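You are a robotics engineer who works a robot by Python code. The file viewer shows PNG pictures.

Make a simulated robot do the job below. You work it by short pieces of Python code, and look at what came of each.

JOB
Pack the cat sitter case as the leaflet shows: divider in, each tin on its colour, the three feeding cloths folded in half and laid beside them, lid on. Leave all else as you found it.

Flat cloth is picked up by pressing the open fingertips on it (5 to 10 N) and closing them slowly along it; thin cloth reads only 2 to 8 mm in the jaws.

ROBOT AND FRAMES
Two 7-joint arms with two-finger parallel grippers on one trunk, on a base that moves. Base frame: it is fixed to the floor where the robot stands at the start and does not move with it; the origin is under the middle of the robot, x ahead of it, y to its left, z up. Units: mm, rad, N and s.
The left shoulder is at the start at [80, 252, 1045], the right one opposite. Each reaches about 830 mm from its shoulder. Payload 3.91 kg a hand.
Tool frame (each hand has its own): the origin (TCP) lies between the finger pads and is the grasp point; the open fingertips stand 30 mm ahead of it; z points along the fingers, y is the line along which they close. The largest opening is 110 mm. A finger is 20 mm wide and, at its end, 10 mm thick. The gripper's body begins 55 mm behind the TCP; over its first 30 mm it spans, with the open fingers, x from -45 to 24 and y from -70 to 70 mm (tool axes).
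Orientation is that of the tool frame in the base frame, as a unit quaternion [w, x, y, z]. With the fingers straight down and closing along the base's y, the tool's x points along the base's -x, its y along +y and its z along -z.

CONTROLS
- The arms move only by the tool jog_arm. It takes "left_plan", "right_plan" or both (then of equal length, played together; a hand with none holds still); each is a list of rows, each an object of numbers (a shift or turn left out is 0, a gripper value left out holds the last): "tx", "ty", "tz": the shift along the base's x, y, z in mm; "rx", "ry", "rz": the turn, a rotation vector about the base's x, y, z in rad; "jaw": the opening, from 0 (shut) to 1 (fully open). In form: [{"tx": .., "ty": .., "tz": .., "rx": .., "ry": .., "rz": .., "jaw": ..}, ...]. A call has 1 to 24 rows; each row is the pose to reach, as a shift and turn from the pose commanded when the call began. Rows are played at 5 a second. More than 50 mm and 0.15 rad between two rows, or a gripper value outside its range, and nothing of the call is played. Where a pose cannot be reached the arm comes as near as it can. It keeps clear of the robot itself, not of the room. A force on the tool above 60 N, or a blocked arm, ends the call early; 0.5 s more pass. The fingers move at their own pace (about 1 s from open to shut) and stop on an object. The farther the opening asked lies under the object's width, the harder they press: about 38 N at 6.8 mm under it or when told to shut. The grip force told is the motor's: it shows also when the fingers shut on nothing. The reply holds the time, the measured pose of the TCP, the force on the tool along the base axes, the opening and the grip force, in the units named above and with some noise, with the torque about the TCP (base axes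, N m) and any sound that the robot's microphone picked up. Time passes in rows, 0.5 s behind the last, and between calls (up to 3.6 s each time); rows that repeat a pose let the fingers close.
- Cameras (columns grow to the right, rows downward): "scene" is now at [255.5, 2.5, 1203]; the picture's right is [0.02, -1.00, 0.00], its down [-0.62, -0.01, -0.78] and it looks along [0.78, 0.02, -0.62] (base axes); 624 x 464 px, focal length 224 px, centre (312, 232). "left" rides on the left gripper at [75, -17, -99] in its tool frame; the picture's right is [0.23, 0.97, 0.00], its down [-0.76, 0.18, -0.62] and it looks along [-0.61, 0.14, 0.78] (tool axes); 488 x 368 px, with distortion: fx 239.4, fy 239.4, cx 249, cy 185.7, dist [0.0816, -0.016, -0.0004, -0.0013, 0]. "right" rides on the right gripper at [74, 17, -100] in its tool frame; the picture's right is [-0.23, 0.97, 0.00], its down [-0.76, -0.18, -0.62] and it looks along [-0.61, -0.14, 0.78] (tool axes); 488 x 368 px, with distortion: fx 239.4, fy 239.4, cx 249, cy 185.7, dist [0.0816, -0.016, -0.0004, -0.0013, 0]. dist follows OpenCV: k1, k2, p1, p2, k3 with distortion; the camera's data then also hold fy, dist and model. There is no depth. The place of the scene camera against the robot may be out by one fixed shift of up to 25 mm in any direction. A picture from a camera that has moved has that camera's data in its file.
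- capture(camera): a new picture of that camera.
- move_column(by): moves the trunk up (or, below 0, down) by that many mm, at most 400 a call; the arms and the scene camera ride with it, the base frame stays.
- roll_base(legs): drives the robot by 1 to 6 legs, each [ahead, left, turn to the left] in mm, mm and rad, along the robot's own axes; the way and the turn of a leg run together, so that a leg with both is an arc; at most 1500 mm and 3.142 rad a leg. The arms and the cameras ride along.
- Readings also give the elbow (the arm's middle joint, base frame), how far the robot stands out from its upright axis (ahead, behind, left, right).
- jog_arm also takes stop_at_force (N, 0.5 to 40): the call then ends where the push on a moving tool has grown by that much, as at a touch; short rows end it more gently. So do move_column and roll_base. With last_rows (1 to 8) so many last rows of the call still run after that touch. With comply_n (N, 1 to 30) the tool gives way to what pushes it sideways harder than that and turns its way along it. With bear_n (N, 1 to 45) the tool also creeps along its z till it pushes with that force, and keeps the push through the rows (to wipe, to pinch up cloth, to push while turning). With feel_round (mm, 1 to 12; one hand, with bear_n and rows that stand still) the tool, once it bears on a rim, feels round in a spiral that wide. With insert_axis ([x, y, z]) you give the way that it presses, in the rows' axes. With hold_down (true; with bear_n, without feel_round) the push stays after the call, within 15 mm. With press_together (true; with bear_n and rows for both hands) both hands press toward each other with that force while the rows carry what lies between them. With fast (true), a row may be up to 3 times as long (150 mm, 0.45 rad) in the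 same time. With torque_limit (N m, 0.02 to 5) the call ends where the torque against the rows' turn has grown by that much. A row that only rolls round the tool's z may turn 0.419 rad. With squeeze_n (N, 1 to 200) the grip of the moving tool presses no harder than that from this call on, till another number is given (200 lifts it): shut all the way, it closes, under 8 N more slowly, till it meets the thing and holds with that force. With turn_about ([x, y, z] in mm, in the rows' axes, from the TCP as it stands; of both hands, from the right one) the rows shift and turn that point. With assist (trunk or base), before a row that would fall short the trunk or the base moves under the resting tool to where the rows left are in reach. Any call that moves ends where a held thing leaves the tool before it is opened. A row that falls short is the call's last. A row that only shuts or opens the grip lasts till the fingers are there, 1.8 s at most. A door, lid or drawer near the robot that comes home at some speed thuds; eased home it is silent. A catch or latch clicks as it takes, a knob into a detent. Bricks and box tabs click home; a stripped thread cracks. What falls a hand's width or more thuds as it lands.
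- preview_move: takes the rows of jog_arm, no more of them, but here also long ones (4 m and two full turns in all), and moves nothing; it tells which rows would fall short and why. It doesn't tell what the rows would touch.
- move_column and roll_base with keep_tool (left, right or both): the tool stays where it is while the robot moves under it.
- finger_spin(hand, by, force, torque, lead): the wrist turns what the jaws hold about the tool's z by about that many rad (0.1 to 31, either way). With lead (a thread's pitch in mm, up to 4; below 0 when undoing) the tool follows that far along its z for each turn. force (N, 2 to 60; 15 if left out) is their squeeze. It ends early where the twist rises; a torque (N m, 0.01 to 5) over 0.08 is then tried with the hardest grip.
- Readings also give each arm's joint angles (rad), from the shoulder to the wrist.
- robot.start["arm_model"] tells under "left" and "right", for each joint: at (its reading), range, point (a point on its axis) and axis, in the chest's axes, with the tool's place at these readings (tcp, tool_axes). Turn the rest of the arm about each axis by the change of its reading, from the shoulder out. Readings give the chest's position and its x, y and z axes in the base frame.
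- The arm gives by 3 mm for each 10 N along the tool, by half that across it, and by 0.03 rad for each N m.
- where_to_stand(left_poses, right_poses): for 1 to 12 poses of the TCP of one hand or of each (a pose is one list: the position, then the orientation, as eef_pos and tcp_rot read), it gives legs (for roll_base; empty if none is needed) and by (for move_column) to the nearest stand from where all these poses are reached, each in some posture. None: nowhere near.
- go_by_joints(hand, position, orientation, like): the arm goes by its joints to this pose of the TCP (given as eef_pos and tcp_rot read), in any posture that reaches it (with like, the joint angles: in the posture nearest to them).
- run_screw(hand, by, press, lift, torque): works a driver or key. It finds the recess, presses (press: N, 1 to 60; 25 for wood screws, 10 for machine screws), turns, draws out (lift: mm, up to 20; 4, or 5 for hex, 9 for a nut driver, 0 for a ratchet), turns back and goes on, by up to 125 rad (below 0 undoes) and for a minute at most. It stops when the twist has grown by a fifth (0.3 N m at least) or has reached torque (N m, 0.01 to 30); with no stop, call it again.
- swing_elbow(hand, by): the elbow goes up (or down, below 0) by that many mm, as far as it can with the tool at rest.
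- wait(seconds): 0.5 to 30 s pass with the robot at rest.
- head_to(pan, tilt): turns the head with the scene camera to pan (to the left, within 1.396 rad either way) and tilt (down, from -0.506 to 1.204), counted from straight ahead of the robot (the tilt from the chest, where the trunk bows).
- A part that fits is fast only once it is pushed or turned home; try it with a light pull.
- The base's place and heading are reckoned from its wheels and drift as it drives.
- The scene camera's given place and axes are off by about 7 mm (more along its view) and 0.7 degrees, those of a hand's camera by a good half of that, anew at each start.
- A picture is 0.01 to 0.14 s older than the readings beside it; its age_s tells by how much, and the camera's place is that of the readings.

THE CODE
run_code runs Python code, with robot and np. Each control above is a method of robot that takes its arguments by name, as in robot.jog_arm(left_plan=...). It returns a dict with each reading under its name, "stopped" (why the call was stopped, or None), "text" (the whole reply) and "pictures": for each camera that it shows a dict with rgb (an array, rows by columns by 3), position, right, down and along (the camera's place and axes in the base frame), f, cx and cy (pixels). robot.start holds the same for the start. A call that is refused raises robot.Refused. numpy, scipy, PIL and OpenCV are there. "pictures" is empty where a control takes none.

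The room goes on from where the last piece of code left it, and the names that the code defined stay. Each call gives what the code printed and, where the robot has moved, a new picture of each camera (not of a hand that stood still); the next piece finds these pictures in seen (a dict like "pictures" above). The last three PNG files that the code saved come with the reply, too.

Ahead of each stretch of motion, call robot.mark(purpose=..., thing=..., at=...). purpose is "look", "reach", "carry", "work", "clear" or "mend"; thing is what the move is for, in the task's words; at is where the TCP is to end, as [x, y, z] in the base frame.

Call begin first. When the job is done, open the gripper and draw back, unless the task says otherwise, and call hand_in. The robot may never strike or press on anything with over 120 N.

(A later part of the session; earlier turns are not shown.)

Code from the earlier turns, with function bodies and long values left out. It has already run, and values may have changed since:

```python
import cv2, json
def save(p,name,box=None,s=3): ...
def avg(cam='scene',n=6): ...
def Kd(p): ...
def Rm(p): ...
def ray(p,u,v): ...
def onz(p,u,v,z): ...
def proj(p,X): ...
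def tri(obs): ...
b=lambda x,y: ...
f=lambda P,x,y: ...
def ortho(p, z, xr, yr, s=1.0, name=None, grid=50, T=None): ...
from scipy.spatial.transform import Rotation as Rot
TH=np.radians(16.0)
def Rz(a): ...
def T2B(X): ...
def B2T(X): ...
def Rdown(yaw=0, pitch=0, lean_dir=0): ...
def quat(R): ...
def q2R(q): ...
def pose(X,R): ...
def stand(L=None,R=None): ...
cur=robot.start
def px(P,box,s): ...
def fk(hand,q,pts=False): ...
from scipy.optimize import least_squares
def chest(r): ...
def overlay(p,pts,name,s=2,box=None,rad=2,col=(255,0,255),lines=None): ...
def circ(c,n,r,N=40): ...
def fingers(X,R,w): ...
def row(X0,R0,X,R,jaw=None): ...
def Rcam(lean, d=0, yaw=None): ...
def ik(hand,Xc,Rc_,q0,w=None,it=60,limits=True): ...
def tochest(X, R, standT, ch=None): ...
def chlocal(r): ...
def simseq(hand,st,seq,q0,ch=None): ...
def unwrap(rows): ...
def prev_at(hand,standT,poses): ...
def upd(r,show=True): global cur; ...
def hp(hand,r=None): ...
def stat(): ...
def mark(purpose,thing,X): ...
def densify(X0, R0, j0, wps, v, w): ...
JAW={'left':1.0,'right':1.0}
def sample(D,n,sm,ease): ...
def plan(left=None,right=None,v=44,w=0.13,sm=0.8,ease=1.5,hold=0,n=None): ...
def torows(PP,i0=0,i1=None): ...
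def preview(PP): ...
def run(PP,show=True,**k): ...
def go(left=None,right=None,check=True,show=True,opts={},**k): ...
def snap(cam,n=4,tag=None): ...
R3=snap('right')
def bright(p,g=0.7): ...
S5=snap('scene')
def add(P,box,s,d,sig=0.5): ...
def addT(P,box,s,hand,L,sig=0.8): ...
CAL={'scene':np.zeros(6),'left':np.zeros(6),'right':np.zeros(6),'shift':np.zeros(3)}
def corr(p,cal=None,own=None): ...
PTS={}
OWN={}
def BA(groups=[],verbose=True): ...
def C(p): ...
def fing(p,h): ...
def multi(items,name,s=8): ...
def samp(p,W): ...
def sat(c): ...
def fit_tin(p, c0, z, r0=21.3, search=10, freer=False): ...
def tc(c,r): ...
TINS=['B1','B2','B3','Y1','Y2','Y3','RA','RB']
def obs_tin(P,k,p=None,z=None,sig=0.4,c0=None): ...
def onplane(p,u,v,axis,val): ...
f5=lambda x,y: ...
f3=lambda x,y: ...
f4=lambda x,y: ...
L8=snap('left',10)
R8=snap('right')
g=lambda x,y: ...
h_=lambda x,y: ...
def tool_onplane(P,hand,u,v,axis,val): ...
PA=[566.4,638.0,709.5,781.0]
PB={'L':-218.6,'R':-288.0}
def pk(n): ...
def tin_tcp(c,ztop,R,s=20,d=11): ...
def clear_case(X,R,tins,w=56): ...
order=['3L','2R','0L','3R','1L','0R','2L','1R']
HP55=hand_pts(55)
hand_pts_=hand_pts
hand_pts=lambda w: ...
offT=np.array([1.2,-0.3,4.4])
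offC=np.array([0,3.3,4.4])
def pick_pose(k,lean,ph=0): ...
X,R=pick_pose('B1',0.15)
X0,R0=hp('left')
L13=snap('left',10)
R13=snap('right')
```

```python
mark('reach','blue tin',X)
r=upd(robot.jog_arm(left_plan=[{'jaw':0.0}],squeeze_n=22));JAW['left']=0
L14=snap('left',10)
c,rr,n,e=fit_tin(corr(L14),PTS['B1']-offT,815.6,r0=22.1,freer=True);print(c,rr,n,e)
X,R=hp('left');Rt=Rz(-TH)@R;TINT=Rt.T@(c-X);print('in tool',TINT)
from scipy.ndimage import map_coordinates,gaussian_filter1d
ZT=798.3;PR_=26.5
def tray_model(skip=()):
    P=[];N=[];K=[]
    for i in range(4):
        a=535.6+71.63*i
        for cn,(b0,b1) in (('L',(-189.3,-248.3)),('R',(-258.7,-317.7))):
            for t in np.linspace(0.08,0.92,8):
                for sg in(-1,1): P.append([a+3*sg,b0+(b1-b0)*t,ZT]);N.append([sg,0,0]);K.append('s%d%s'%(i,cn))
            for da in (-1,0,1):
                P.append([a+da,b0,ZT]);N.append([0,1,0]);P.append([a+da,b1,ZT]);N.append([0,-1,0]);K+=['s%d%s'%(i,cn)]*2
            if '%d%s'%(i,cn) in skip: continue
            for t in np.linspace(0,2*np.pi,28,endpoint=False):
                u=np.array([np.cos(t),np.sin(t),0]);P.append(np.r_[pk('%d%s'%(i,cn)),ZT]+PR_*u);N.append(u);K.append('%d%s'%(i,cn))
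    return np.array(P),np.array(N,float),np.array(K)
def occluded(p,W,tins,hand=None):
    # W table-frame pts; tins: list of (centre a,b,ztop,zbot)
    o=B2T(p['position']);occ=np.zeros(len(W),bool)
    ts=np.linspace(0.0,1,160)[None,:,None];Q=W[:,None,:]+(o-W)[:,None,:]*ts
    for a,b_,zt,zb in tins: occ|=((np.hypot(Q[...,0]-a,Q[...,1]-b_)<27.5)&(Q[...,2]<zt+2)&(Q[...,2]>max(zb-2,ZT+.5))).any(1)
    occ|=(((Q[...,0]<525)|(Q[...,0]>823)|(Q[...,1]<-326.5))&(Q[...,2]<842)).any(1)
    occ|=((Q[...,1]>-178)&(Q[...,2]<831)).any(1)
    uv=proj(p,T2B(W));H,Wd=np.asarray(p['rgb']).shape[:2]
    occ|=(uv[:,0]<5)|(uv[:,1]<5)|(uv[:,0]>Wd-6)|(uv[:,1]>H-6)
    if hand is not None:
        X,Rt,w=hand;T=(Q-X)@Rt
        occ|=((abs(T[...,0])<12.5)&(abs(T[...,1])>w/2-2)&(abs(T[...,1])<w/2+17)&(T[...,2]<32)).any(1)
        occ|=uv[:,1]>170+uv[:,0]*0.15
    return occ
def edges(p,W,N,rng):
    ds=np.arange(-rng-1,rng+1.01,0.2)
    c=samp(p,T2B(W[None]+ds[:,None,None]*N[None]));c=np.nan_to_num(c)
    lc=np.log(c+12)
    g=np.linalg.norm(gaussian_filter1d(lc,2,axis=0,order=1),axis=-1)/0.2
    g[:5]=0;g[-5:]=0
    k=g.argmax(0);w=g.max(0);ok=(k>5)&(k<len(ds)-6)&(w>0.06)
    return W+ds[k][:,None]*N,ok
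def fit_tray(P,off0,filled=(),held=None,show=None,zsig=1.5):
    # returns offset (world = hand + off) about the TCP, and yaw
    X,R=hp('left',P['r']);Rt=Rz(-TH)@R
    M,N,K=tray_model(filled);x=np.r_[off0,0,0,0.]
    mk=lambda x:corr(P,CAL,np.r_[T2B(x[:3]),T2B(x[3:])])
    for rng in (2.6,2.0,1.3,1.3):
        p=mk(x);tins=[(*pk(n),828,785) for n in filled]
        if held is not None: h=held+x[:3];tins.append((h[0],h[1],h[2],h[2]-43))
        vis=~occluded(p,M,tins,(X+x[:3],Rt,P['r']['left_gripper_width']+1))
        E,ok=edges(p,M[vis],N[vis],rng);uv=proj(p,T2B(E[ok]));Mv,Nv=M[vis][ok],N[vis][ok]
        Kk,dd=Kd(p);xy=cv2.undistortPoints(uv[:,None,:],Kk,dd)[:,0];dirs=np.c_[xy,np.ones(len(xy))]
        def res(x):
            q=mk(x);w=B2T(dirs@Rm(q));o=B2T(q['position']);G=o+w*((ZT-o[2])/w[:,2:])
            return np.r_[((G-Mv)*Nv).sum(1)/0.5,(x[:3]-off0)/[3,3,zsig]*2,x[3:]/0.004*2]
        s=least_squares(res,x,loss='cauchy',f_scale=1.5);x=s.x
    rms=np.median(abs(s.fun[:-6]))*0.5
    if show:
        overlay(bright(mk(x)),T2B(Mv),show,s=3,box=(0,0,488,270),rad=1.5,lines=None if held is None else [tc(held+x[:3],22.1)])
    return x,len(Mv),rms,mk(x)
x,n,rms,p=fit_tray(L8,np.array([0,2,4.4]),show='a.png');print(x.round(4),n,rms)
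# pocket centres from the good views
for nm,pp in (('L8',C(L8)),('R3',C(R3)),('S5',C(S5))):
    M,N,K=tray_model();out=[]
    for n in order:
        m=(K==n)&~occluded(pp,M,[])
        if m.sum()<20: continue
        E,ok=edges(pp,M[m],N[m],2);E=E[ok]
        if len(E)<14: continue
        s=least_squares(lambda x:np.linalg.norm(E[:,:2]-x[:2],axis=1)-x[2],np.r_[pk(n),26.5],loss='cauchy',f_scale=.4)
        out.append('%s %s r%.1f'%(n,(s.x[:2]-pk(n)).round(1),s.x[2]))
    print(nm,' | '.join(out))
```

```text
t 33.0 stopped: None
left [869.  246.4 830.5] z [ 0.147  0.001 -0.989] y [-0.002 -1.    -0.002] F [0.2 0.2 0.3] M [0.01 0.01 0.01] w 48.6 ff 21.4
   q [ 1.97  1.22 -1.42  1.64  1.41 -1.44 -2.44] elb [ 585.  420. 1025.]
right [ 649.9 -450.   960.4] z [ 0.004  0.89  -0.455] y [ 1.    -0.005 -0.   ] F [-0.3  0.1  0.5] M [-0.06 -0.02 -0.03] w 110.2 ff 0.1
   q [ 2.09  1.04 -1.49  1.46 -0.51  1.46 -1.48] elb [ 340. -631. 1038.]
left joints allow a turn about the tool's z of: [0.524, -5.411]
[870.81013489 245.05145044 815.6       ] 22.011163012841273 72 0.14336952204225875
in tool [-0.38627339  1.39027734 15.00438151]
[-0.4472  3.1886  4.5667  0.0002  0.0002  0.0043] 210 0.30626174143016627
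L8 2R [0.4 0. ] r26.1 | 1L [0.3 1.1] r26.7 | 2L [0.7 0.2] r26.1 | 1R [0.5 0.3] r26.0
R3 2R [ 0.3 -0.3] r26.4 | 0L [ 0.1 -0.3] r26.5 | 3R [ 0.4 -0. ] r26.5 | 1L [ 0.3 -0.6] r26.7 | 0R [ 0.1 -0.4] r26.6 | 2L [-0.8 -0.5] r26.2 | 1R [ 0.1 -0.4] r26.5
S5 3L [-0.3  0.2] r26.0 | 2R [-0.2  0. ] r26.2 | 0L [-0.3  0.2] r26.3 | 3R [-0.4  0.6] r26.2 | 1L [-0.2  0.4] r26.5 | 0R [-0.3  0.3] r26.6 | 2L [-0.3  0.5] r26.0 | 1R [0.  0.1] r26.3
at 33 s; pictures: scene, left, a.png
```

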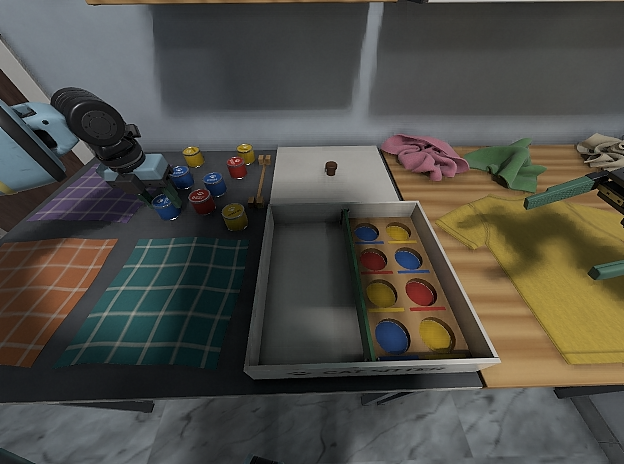

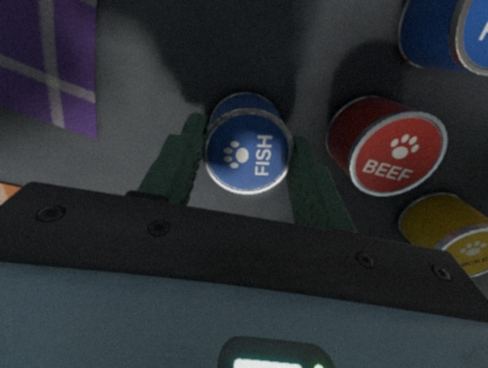

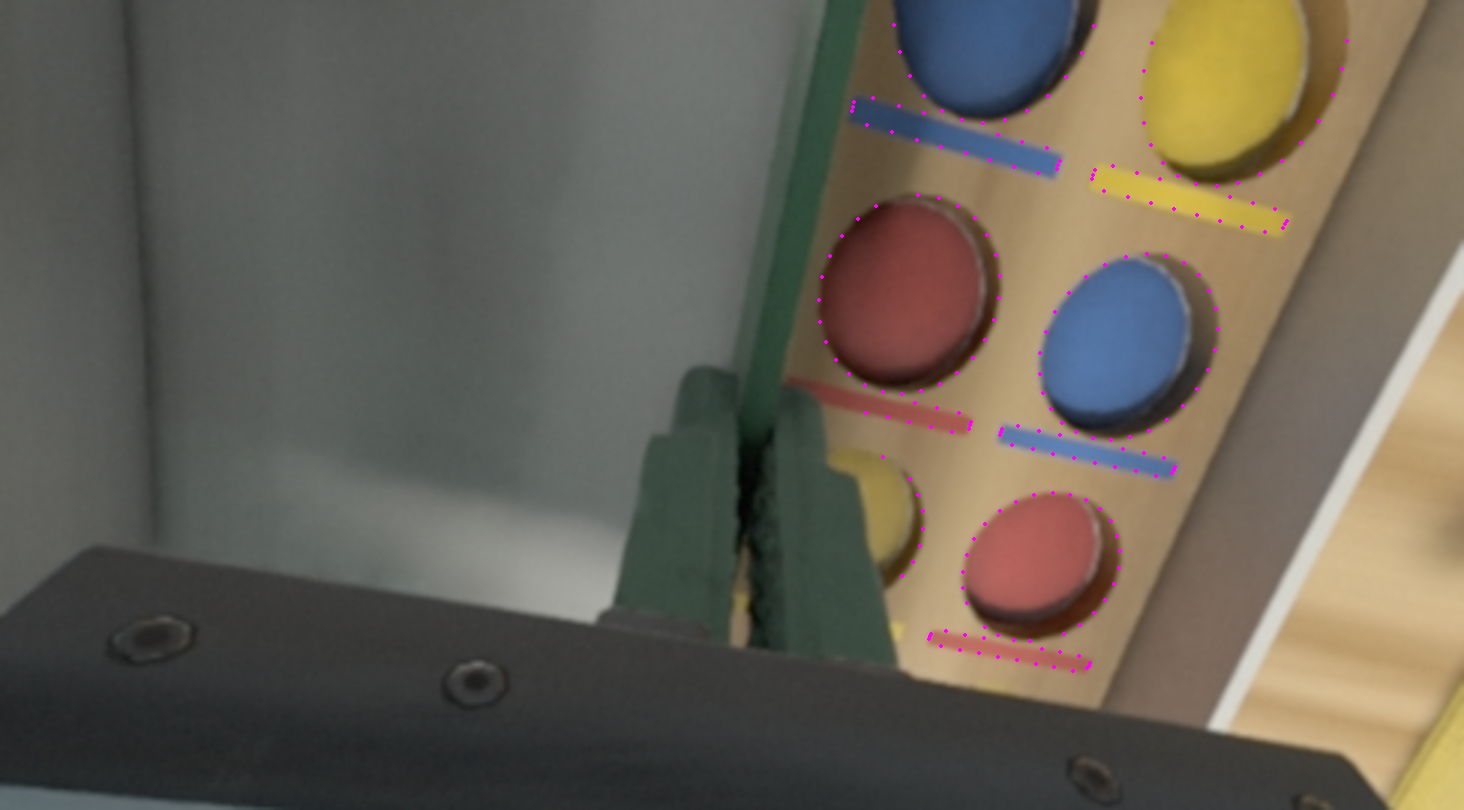

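```python
ONTABLE={k:PTS[k].copy() for k in TINS};FILLED=[]
def path_clear(PP,held=None,w=None,skip=()):
    # least clearance of fingers and held tin to walls, divider, tins, shelf (world=hand+mean offset)
    L=[hp('left')+(JAW['left'],)]+PP['left'];best={}
    th=np.linspace(0,2*np.pi,24,endpoint=False)
    for (Xa,Ra,ja),(Xb,Rb,jb) in zip(L[:-1],L[1:]):
        for u in (0.25,0.5,0.75,1):
            X=Xa+(Xb-Xa)*u+[0.5,2,4.4];Rt=Rz(-TH)@(Ra if u<.5 else Rb)
            W=X+hand_pts_(w or max(50,110*(ja+(jb-ja)*u)))@Rt.T
            if held is not None:
                c=X+Rt@held;W=np.vstack([W,c+np.stack([25*np.cos(th),25*np.sin(th),0*th-43],1)])
            def box(lo,hi): return np.linalg.norm(np.maximum(np.maximum(np.array(lo)-W,W-np.array(hi)),0),axis=1).min()
            c={'near':box([518,-334,0],[524,-5,840.5]),'far':box([823.5,-334,0],[830,-5,840.5]),'right':box([518,-334,0],[830,-327.5,840.5]),'left':box([518,-12,0],[830,-5,840.5]),'div':box([518,-177,0],[830,-170,829]),'stand':box([855,15,0],[1125,62,800]),'wall':box([1160,-999,0],[1300,999,2000])}
            for n,(cc,zt) in [(n,(pk(n),828)) for n in FILLED]+[(k,(v[:2],820)) for k,v in ONTABLE.items()]:
                if n in skip: continue
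                c[n]=np.hypot(np.maximum(np.linalg.norm(W[:,:2]-cc,axis=1)-25,0),np.maximum(W[:,2]-zt,0)).min()
            for k,v in c.items(): best[k]=min(best.get(k,1e9),v)
    return {k:round(float(v),1) for k,v in sorted(best.items(),key=lambda kv:kv[1])[:5]}
def place_pose(n,lean,ph,ztop,off=None):
    R=Rcam(lean,ph);off=offC if off is None else off
    return np.r_[pk(n),ztop]-off-(Rz(-TH)@R)@TINT,R
def carry(k,n,lean,ph,via=None,do=True,zc=900):
    X0,R0=hp('left');X,R=place_pose(n,lean,ph,850);up=zc-850
    zt=X[2]+up
    d=X-X0;d[2]=0;d/=np.linalg.norm(d)
    wps=[(np.r_[X0[:2],X0[2]+45],R0,0,30)]+(via or [(np.r_[(X0+d*40)[:2],zt],R0)])+[(np.r_[(X-d*45)[:2],zt],R),(X+[0,0,up-12],R,0,30),(X,R,0,20)]
    PP=plan(left=wps,sm=0.6);ONTABLE.pop(k,None)
    pc_=path_clear(PP,TINT);t=preview(PP);print(pc_,t)
    if do:
        assert 'every row' in t and min(pc_.values())>2.5
        mark('carry',{'B':'blue','Y':'yellow','R':'red'}[k[0]]+' tin',X);run(PP)
def hover_fit(n):
    P=snap('left',10);X,R=hp('left');Rt=Rz(-TH)@R
    c0=X+Rt@TINT;c,rr,nn,e=fit_tin(corr(P),c0,c0[2],r0=22.05,search=3,freer=True)
    x,m,rms,p=fit_tray(P,offC,FILLED,c,show='a.png')
    cw=X+x[:3]+Rot.from_rotvec(x[3:]).apply(c-X)
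    err=pk(n)-cw[:2]
    print('tin moved in hand',(c-c0).round(1),'r %.2f'%rr,'off',x.round(3),'n',m,'rms %.2f'%rms,'tin top',cw.round(1),'err',err.round(2))
    return err,cw,x
carry('B1','0L',0.15,-0.68)
err,cw,x=hover_fit('0L')
R15=snap('right');save(bright(R15),'b.png',(130,0,460,180),4.5)
```

```text
{'div': 11.1, 'near': 15.3, 'left': 16.5, 'RA': 23.2, 'Y1': 38.9} n=19 every row is in reach
t 37.2 stopped: None
left [ 565.7 -219.6  860.4] z [ 0.116 -0.096 -0.989] y [-0.63  -0.777  0.002] F [ 0.1 -0.  -1. ] M [0.01 0.01 0.01] w 48.6 ff 22.2
   q [ 2.11  0.08 -1.53  1.95  1.39 -1.61 -1.68] elb [ 686.   72. 1033.]
right [ 649.9 -450.   960.5] z [ 0.004  0.89  -0.455] y [ 1.    -0.005 -0.   ] F [-0.3  0.1  0.4] M [-0.06 -0.   -0.05] w 110.2 ff 0.0
   q [ 2.09  1.04 -1.48  1.46 -0.51  1.46 -1.48] elb [ 340. -631. 1038.]
left joints allow a turn about the tool's z of: [1.222, -4.712]
tin moved in hand [ 0.6 -0.3  0. ] r 22.10 off [ 1.535  3.2    4.202  0.    -0.001  0.   ] n 93 rms 0.31 tin top [ 568.4 -219.1  849.7] err [-2.02  0.46]
at 37 s; pictures: scene, left, a.png, b.png
```

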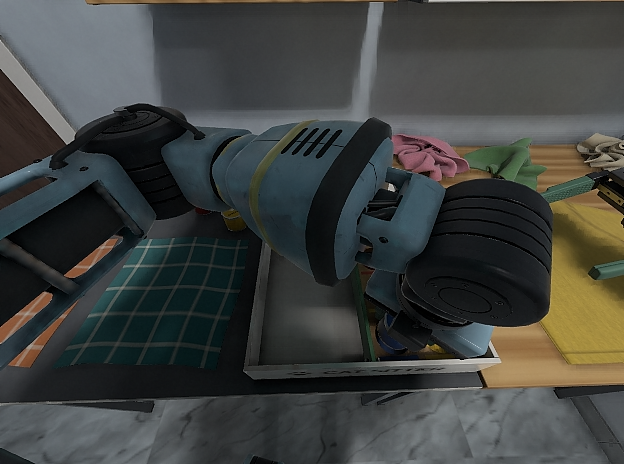

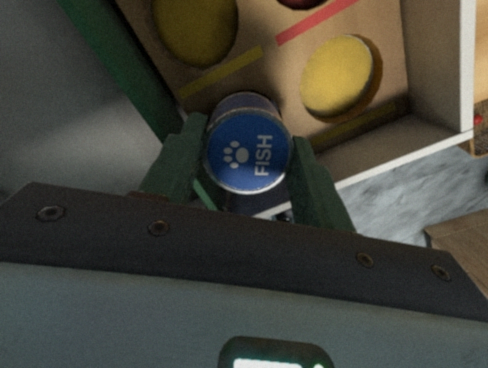

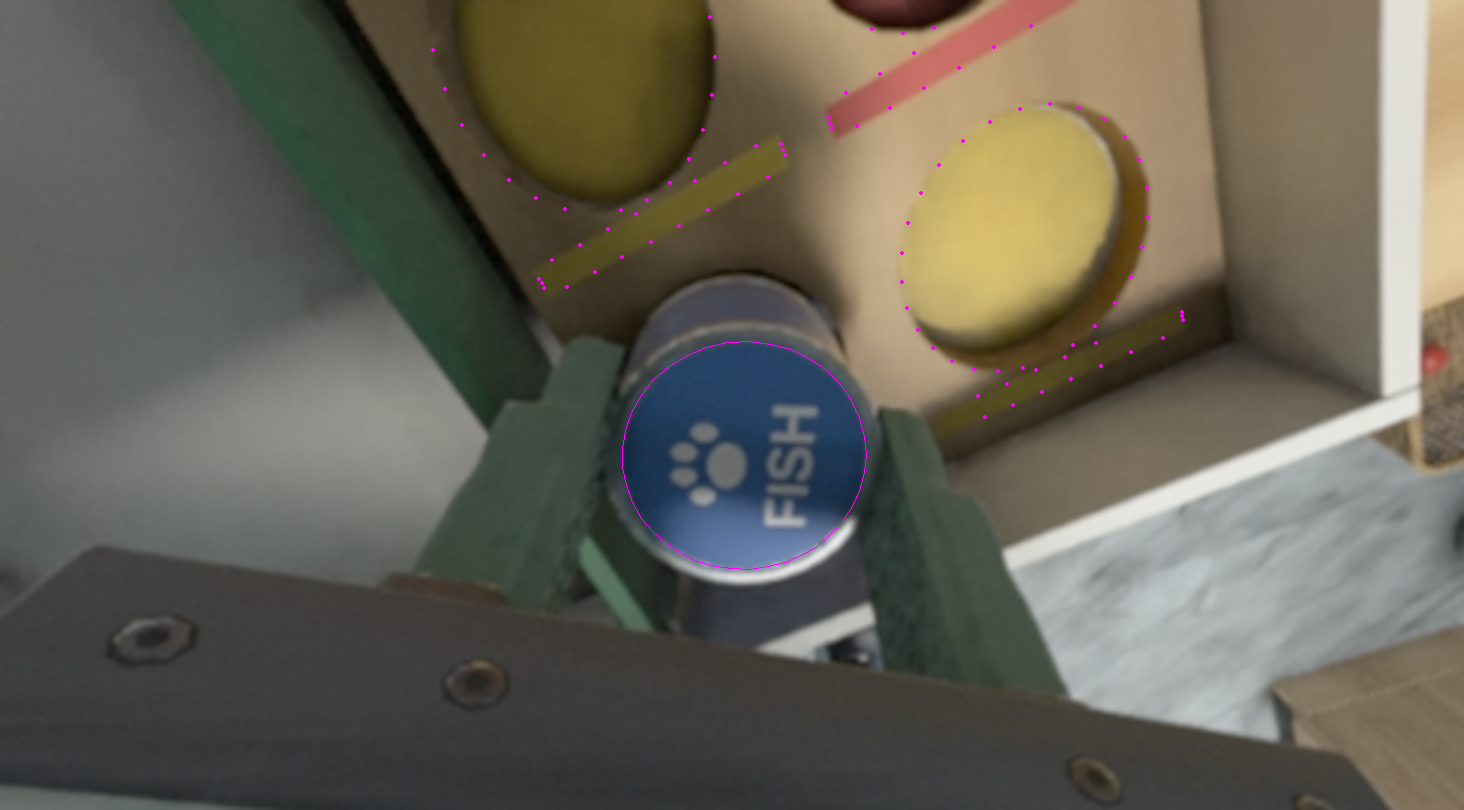

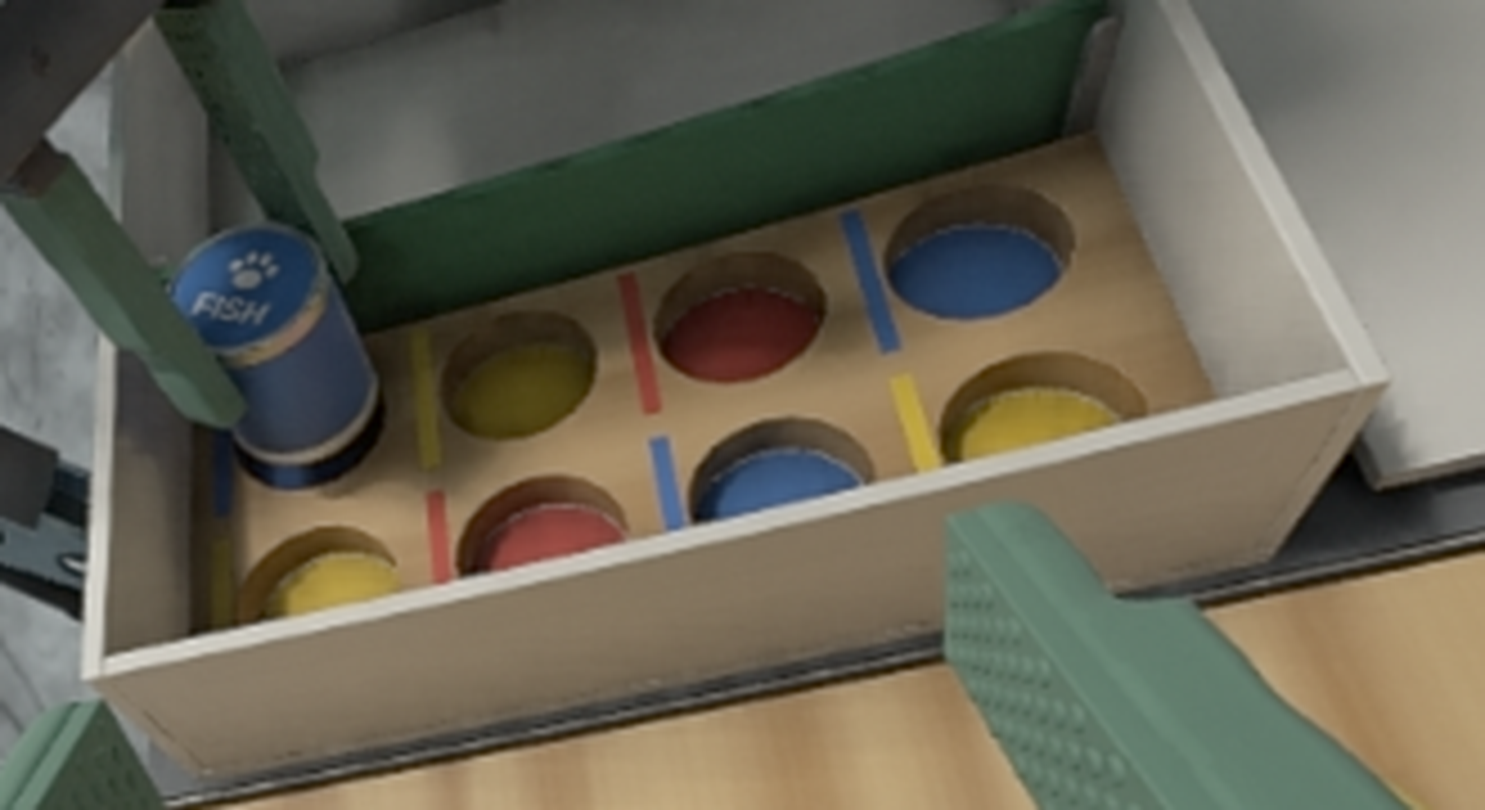

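```python
pr=corr(R15,CAL,OWN[id(R8)]);print('right cam',fit_tin(pr,cw,cw[2],r0=22.05,search=3))
def lower(err,cw,F=5):
    X,R=hp('left');X1=X+np.r_[err,-4];X2=X+np.r_[err,-(cw[2]-828)-4]
    mark('carry','tin',X2+[0,0,4])
    r=go(left=[(X1,R,0),(X2,R,0)],v=5,sm=0.2,ease=0.8,check=False,opts=dict(stop_at_force=F),show=False)
    Xe,_=hp('left');print('stopped:',r['stopped'],'top z',round(cw[2]+Xe[2]-X[2],1),'xy err',(Xe-X2)[:2].round(1),'F',B2T(r['left_contact_force']).round(1))
    return cw[2]+Xe[2]-X[2]
lower(err,cw)
R16=snap('right');save(bright(R16),'b.png',(130,0,460,180),4.5)
```

```text
right cam (array([ 568.09095046, -216.86931442,  849.71437199]), np.float64(22.272255133908935), 72, 1.0637276582436153)
stopped: stopped in row 6 (left hand): the force on the tool changed by as much as was asked; the commanded pose now lies on the row's line, as far along as the tool got top z 826.9 xy err [-0.2 -0.6] F [0.4 0.3 0.8]
at 39 s; pictures: scene, left, b.png
```

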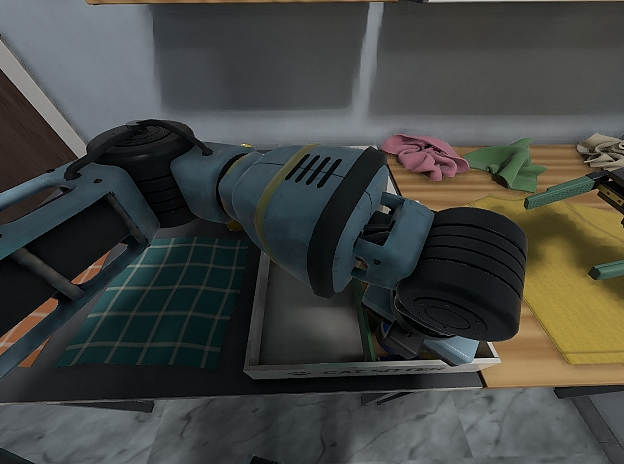

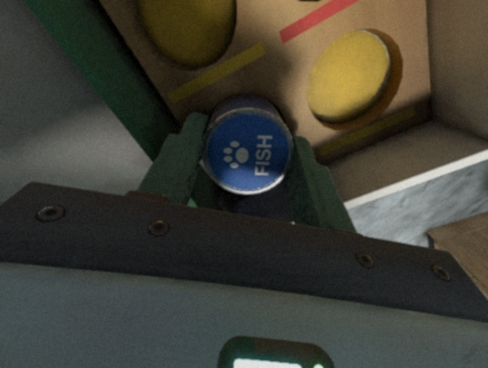

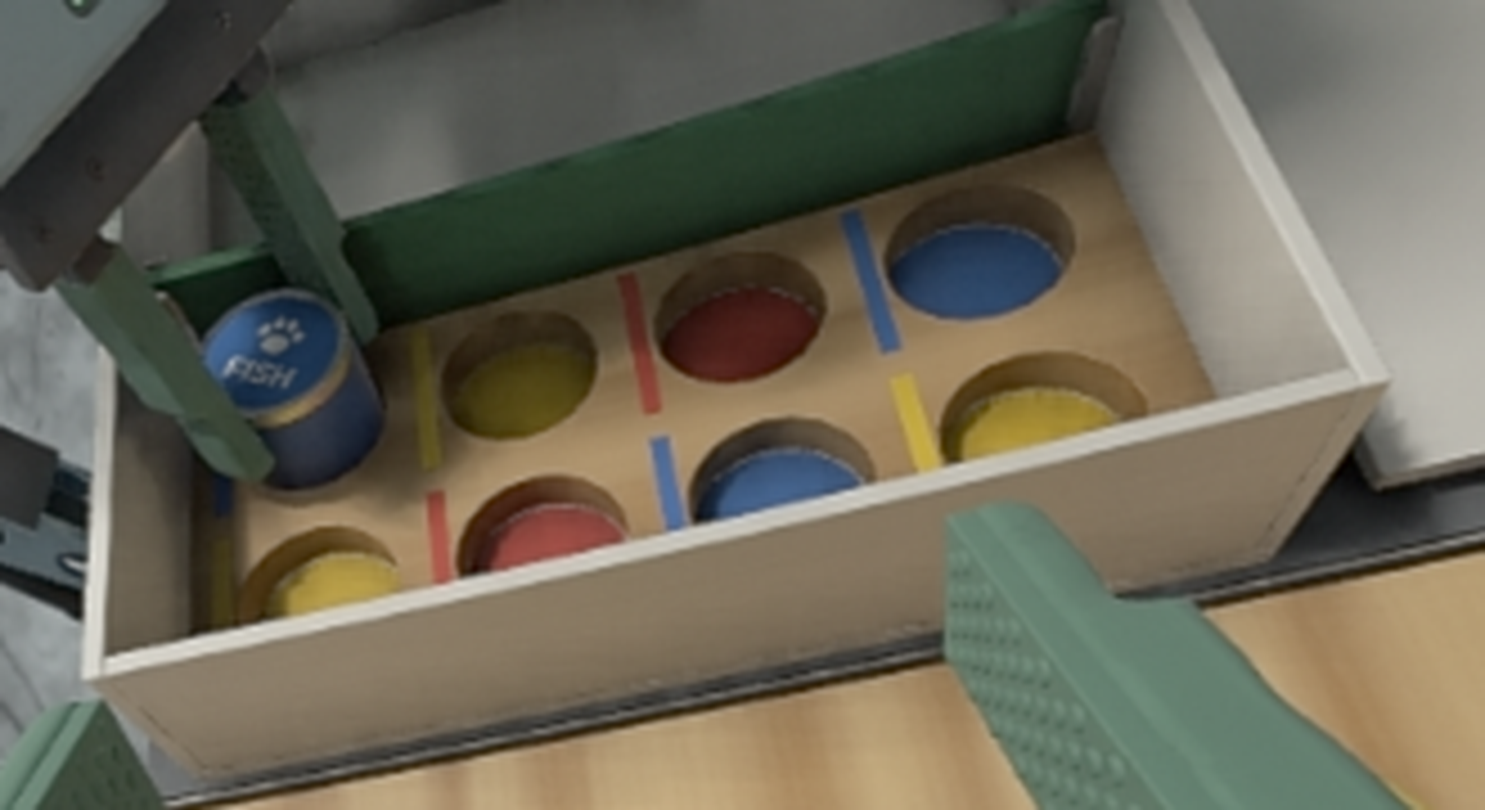

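```python
def arm_shelf(PP,hand='left'):
    pc,Rc=chest(cur);q=np.array(cur[hand+'_joint angles']);best=1e9
    for X,R,j in PP[hand]:
        q,e=ik(hand,Rc.T@(T2B(X)-pc),Rc.T@R,q);P=B2T(fk(hand,q,True)[2]@Rc.T+pc)+[0,0,5]
        u=(P[3]-P[5]);u/=np.linalg.norm(u)
        S=[(P[5],55),(P[5]+80*u,68),(P[5]+140*u,65),(P[5]+220*u,55),(P[3],60),(X+Rz(-TH)@R@[82,0,-108],35)]
        for c,rad in S:
            d=np.linalg.norm(np.maximum(np.maximum(np.array([940,-900,1135])-c,c-np.array([1200,245,1400])),0))-rad
            best=min(best,d)
    return round(best,1)
def release_and_reach(n,k,lean,ph=0,via=None,jaw=0.62,do=True,zc=None):
    X0,R0=hp('left');X,R=pick_pose(k,lean,ph)
    if do:
        mark('clear','tin',X0+[0,0,50])
        upd(robot.jog_arm(left_plan=[{'jaw':0.505}]),False);JAW['left']=0.505
        if n not in FILLED: FILLED.append(n)
    d=X-X0;d[2]=0;d/=np.linalg.norm(d);zt=zc or 888
    wps=[(X0+[0,0,32],R0,0.505,22),(np.r_[(X0+d*30)[:2],zt],R0,0.505)]+(via or [])+[(np.r_[(X-d*45)[:2],min(zt,X[2]+55)],R,jaw),(X+[0,0,30],R,jaw,30),(X,R,jaw,20)]
    PP=plan(left=wps,sm=0.6)
    pc_=path_clear(PP,skip=(n,));t=preview(PP);sh=arm_shelf(PP);print(pc_,t,'shelf',sh)
    if do:
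        assert 'every row' in t and min(pc_.values())>2 and sh>5
        mark('reach',{'B':'blue','Y':'yellow','R':'red'}[k[0]]+' tin',X);run(PP)
        return check_pick(k)
def check_pick(k):
    P=snap('left',10);X,R=hp('left');c0=PTS[k]-offT
    c,rr,nn,e=fit_tin(corr(P),c0,c0[2],r0=22.05,search=7,freer=True)
    Rt=Rz(-TH)@R;t=Rt.T@(c-[0,0,7]-X);print('tin at',c.round(1),'r %.2f'%rr,nn,'rms %.2f'%e,'grip point in tool (want 0,1.3,22)',t.round(1))
    return c,t
def grip(k,c):
    global TINT
    upd(robot.jog_arm(left_plan=[{'jaw':0.0}],squeeze_n=22),False);JAW['left']=0
    P=snap('left',10);X,R=hp('left')
    c,rr,nn,e=fit_tin(corr(P),c,c[2],r0=22.05,search=5,freer=True)
    TINT=(Rz(-TH)@R).T@(c-X);print('w',cur['left_gripper_width'],'ff',cur['left_finger_force'],'F',B2T(cur['left_contact_force']).round(1),'TINT',TINT.round(1),'r %.2f'%rr)
    assert 46<cur['left_gripper_width']<51.5
c,t=release_and_reach('0L','B3',0.33)
```

```text
{'near': 5.8, 'div': 6.6, 'B3': 6.8, 'left': 17.5, 'far': 18.1} n=18 every row is in reach shelf 48.1
t 43.7 stopped: None
left [950.9 153.4 829.7] z [ 0.323  0.    -0.946] y [-0.001 -1.    -0.001] F [0.1 0.3 0.1] M [-0.02  0.01  0.  ] w 66.6 ff 0.1
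   q [ 2.01  0.92 -1.47  1.42  1.25 -1.32 -2.34] elb [ 648.  346. 1019.]
right [ 649.9 -450.   960.5] z [ 0.004  0.89  -0.455] y [ 1.    -0.005 -0.   ] F [0.  0.  0.2] M [-0.03 -0.   -0.01] w 110.2 ff 0.1
   q [ 2.09  1.04 -1.49  1.45 -0.51  1.46 -1.48] elb [ 340. -631. 1038.]
left joints allow a turn about the tool's z of: [0.698, -5.411]
tin at [957.1 151.4 816. ] r 21.95 72 rms 0.16 grip point in tool (want 0,1.3,22) [-0.8  2.  21.6]
at 44 s; pictures: scene, left
```

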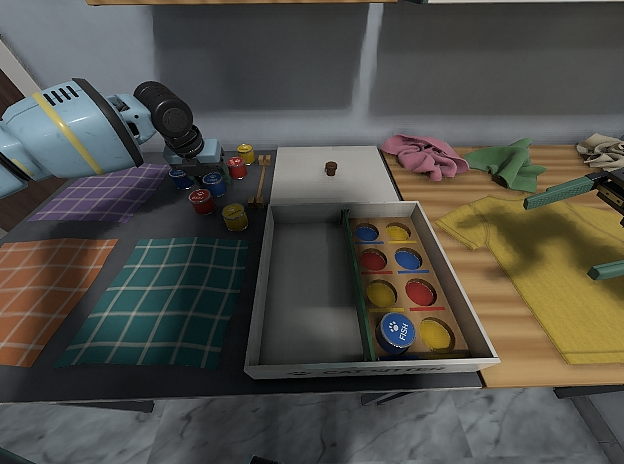

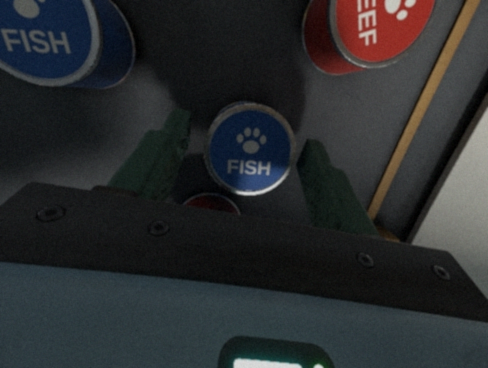

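```python
grip('B3',c)
offC=np.array([0.3,3.0,4.3])
carry('B3','3L',0.33,-0.87)
err,cw,x=hover_fit('3L')
Rr=snap('right');save(bright(Rr),'b.png',(130,0,460,180),4.5)
print('right cam',fit_tin(corr(Rr,CAL,OWN[id(R8)]),cw,cw[2],r0=22.05,search=3))
```

```text
w 48.6 ff 22.4 F [ 0.2 -0.1  0.2] TINT [ 1.3  1.  15. ] r 21.99
{'far': 6.3, 'div': 15.2, 'RA': 18.3, 'left': 26.3, 'RB': 38.2} n=15 every row is in reach
t 48.5 stopped: None
left [ 776.7 -215.8  859.7] z [ 0.216 -0.245 -0.945] y [-0.761 -0.649 -0.006] F [ 0.2  0.1 -0.8] M [-0.01  0.01  0.01] w 48.6 ff 22.3
   q [ 2.08  0.27 -1.5   1.54  1.29 -1.37 -2.45] elb [ 699.  137. 1026.]
right [ 649.9 -450.   960.4] z [ 0.004  0.89  -0.455] y [ 1.    -0.005 -0.   ] F [-0.   0.2  0.6] M [-0.08  0.   -0.02] w 110.2 ff 0.1
   q [ 2.09  1.04 -1.49  1.46 -0.51  1.46 -1.48] elb [ 340. -631. 1038.]
left joints allow a turn about the tool's z of: [0.524, -6.109]
tin moved in hand [ 0.5 -0.6  0. ] r 21.96 off [ 0.361  3.682  6.015 -0.     0.005  0.003] n 119 rms 0.33 tin top [ 780.8 -218.   851.9] err [ 0.18 -0.58]
right cam (array([ 781.57274606, -216.86256682,  851.91620592]), np.float64(21.653759780367757), 34, 0.6495280752348409)
at 49 s; pictures: scene, left, a.png, b.png
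```

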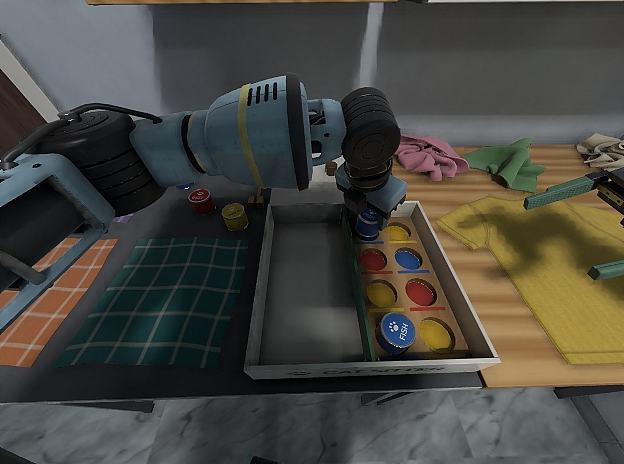

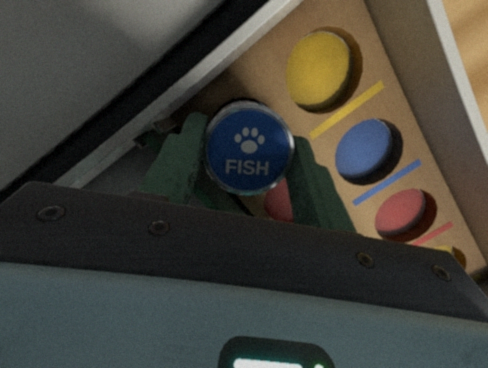

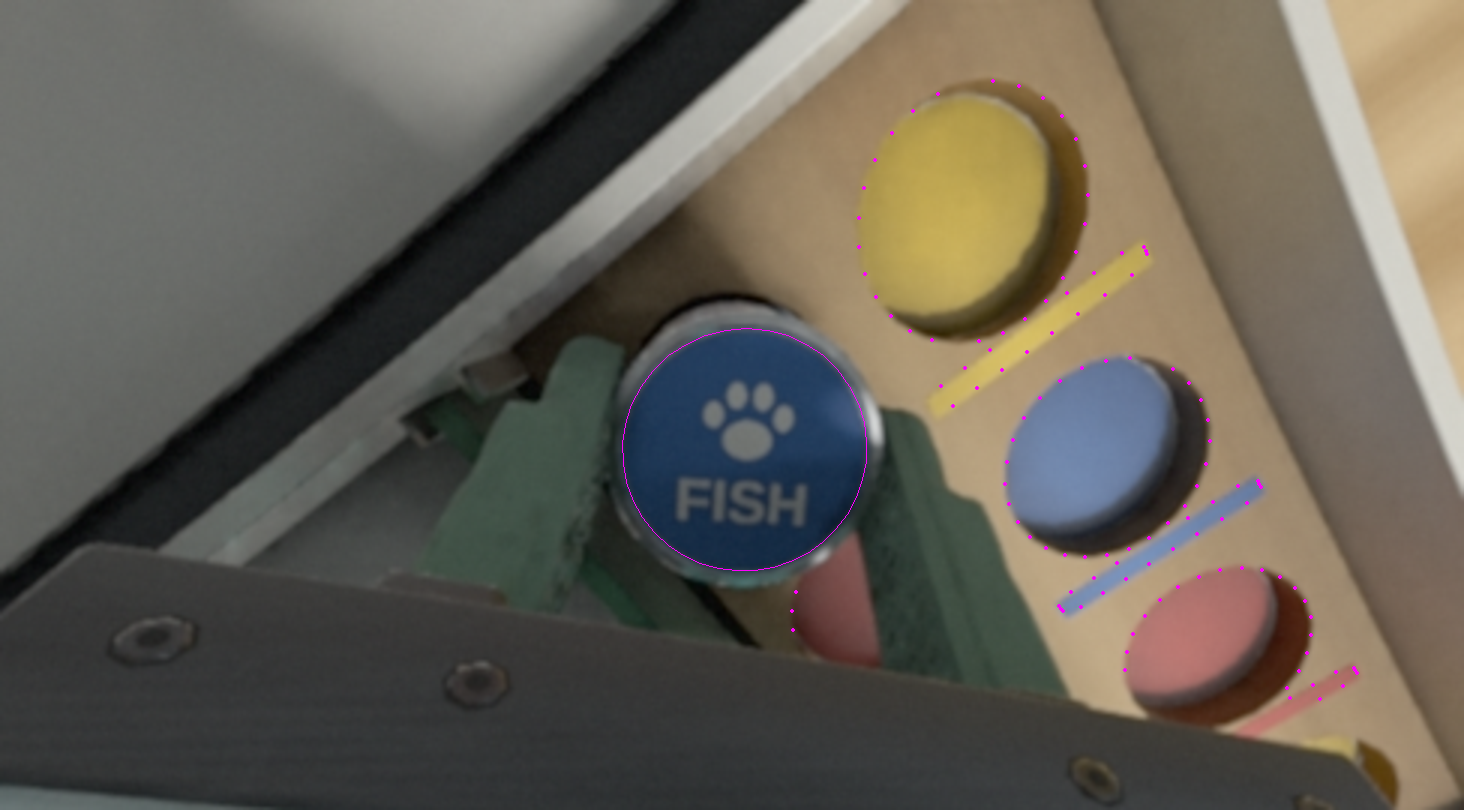

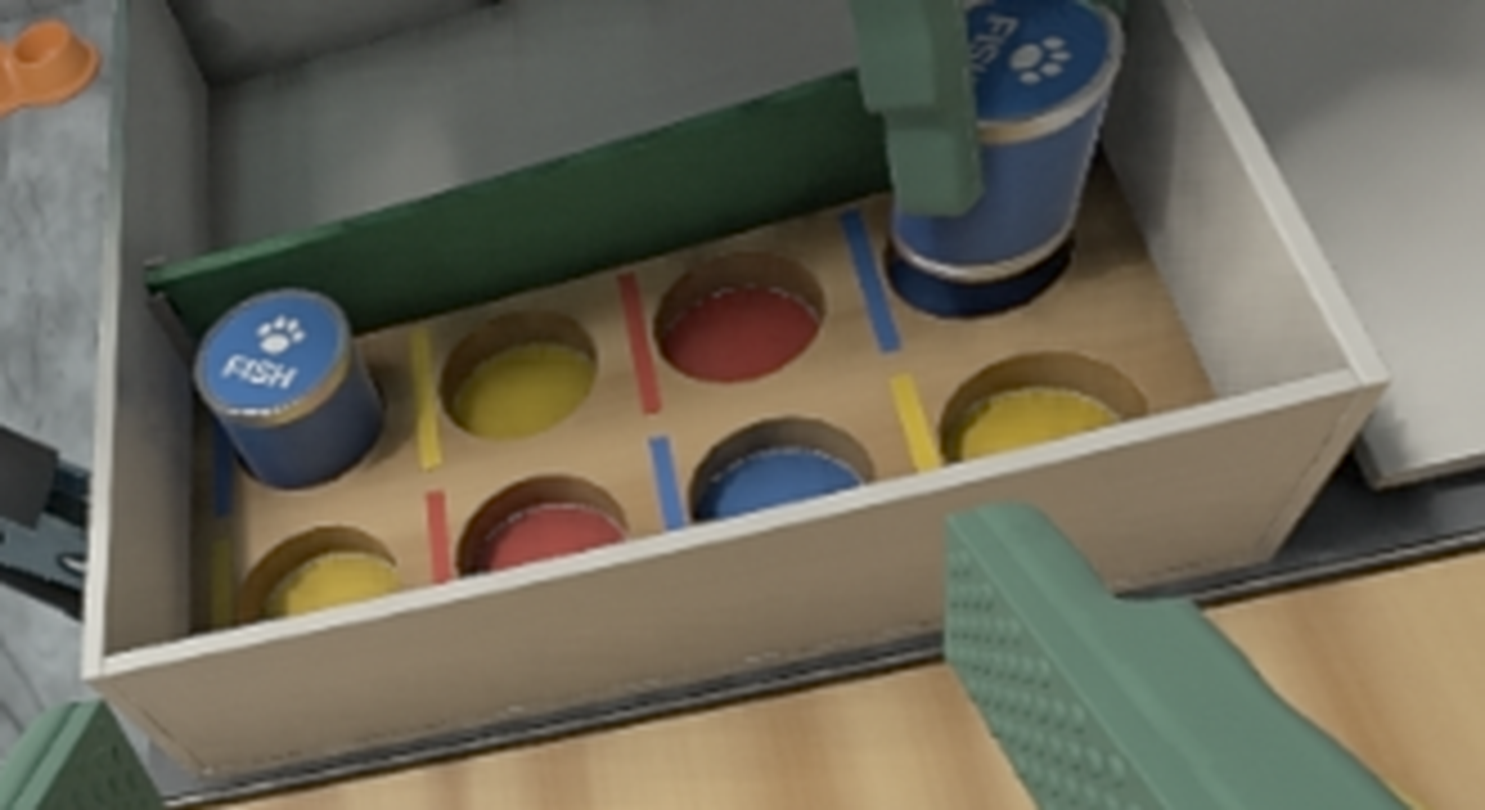

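```python
z=lower(err,cw)
assert z<831
c,t=release_and_reach('3L','B2',0.35,0.05)
```

```text
stopped: stopped in row 7 (left hand): the force on the tool changed by as much as was asked; the commanded pose now lies on the row's line, as far along as the tool got top z 828.1 xy err [ 1.  -0.7] F [0.3 0.4 0.4]
{'far': 2.6, 'B2': 6.8, 'div': 7.0, 'left': 40.1, 'RA': 41.7} n=17 every row is in reach shelf 25.2
t 55.0 stopped: None
left [983.9 250.8 829.6] z [ 0.346  0.01  -0.938] y [ 0.048 -0.999  0.007] F [0.2 0.3 0.3] M [-0.01  0.01  0.  ] w 66.6 ff 0.0
   q [ 1.98  1.   -1.41  1.22  1.3  -1.25 -2.57] elb [ 634.  367. 1017.]
right [ 649.9 -450.   960.5] z [ 0.004  0.89  -0.455] y [ 1.    -0.005 -0.   ] F [-0.1  0.   0.6] M [-0.07  0.   -0.02] w 110.2 ff 0.0
   q [ 2.09  1.04 -1.49  1.45 -0.51  1.46 -1.48] elb [ 340. -631. 1039.]
left joints allow a turn about the tool's z of: [0.349, -5.585]
tin at [991.6 250.9 816.1] r 22.01 72 rms 0.19 grip point in tool (want 0,1.3,22) [ 0.2  0.1 21.9]
at 55 s; pictures: scene, left
```

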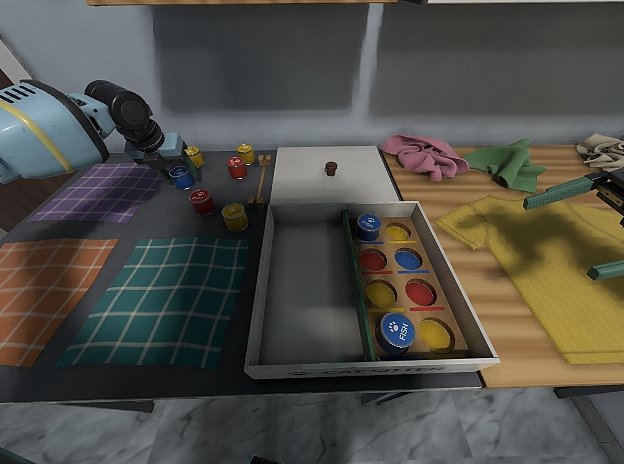

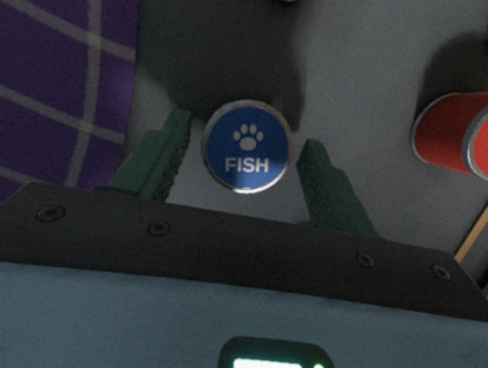

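```python
def carry(k,n,lean,ph,via=None,do=True,zc=900,lift=45):
    X0,R0=hp('left');X,R=place_pose(n,lean,ph,850);up=zc-850
    zt=X[2]+up
    d=X-X0;d[2]=0;d/=np.linalg.norm(d)
    wps=[(np.r_[X0[:2],X0[2]+lift],R0,0,30)]+(via or [(np.r_[(X0+d*40)[:2],zt],R0)])+[(np.r_[(X-d*45)[:2],zt],R),(X+[0,0,up-12],R,0,30),(X,R,0,20)]
    PP=plan(left=wps,sm=0.6);ONTABLE.pop(k,None)
    pc_=path_clear(PP,TINT);t=preview(PP);sh=arm_shelf(PP);print(pc_,t,'shelf',sh)
    if do:
        assert 'every row' in t and min(pc_.values())>2.5 and sh>5
        mark('carry',{'B':'blue','Y':'yellow','R':'red'}[k[0]]+' tin',X);run(PP)
def rcheck(cw):
    Rr=snap('right');save(bright(Rr),'b.png',(130,0,460,180),4.5)
    print('right cam',fit_tin(corr(Rr,CAL,OWN[id(R8)]),cw,cw[2],r0=22.05,search=3))
grip('B2',c)
offC=np.array([0.5,3.6,4.8])
X0,R0=hp('left')
carry('B2','2R',0.35,-1.05,via=[([930,215,893],R0),([860,90,910],Rcam(0.35,-0.3))],lift=35)
err,cw,x=hover_fit('2R');rcheck(cw)
```

```text
w 49.0 ff 22.0 F [0.2 0.4 0.4] TINT [ 2.5  1.2 15.2] r 22.01
{'right': 10.6, 'far': 16.8, 'left': 17.0, 'RA': 23.1, '3L': 27.4} n=20 every row is in reach shelf 34.4
t 60.7 stopped: None
left [ 706.5 -284.4  858.5] z [ 0.17  -0.295 -0.94 ] y [-0.866 -0.5    0.001] F [ 0.2  0.2 -1. ] M [-0.01  0.    0.01] w 48.6 ff 22.2
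   q [ 2.08  0.1  -1.51  1.54  1.28 -1.35 -2.46] elb [ 688.   80. 1025.]
right [ 650.  -450.1  960.3] z [ 0.004  0.89  -0.455] y [ 1.    -0.005 -0.   ] F [-0.1  0.1  0.2] M [-0.03 -0.   -0.02] w 110.2 ff 0.1
   q [ 2.09  1.04 -1.49  1.46 -0.51  1.46 -1.48] elb [ 340. -631. 1038.]
left joints allow a turn about the tool's z of: [0.524, -5.934]
tin moved in hand [ 0.4 -0.6  0. ] r 21.99 off [ 0.611  4.299  5.079 -0.     0.002  0.004] n 60 rms 0.30 tin top [ 710.2 -287.9  850.1] err [-0.72 -0.15]
right cam (array([ 711.57219736, -287.74633513,  850.10850807]), np.float64(22.229739138031594), 72, 1.1265260100076222)
at 61 s; pictures: scene, left, a.png, b.png
```

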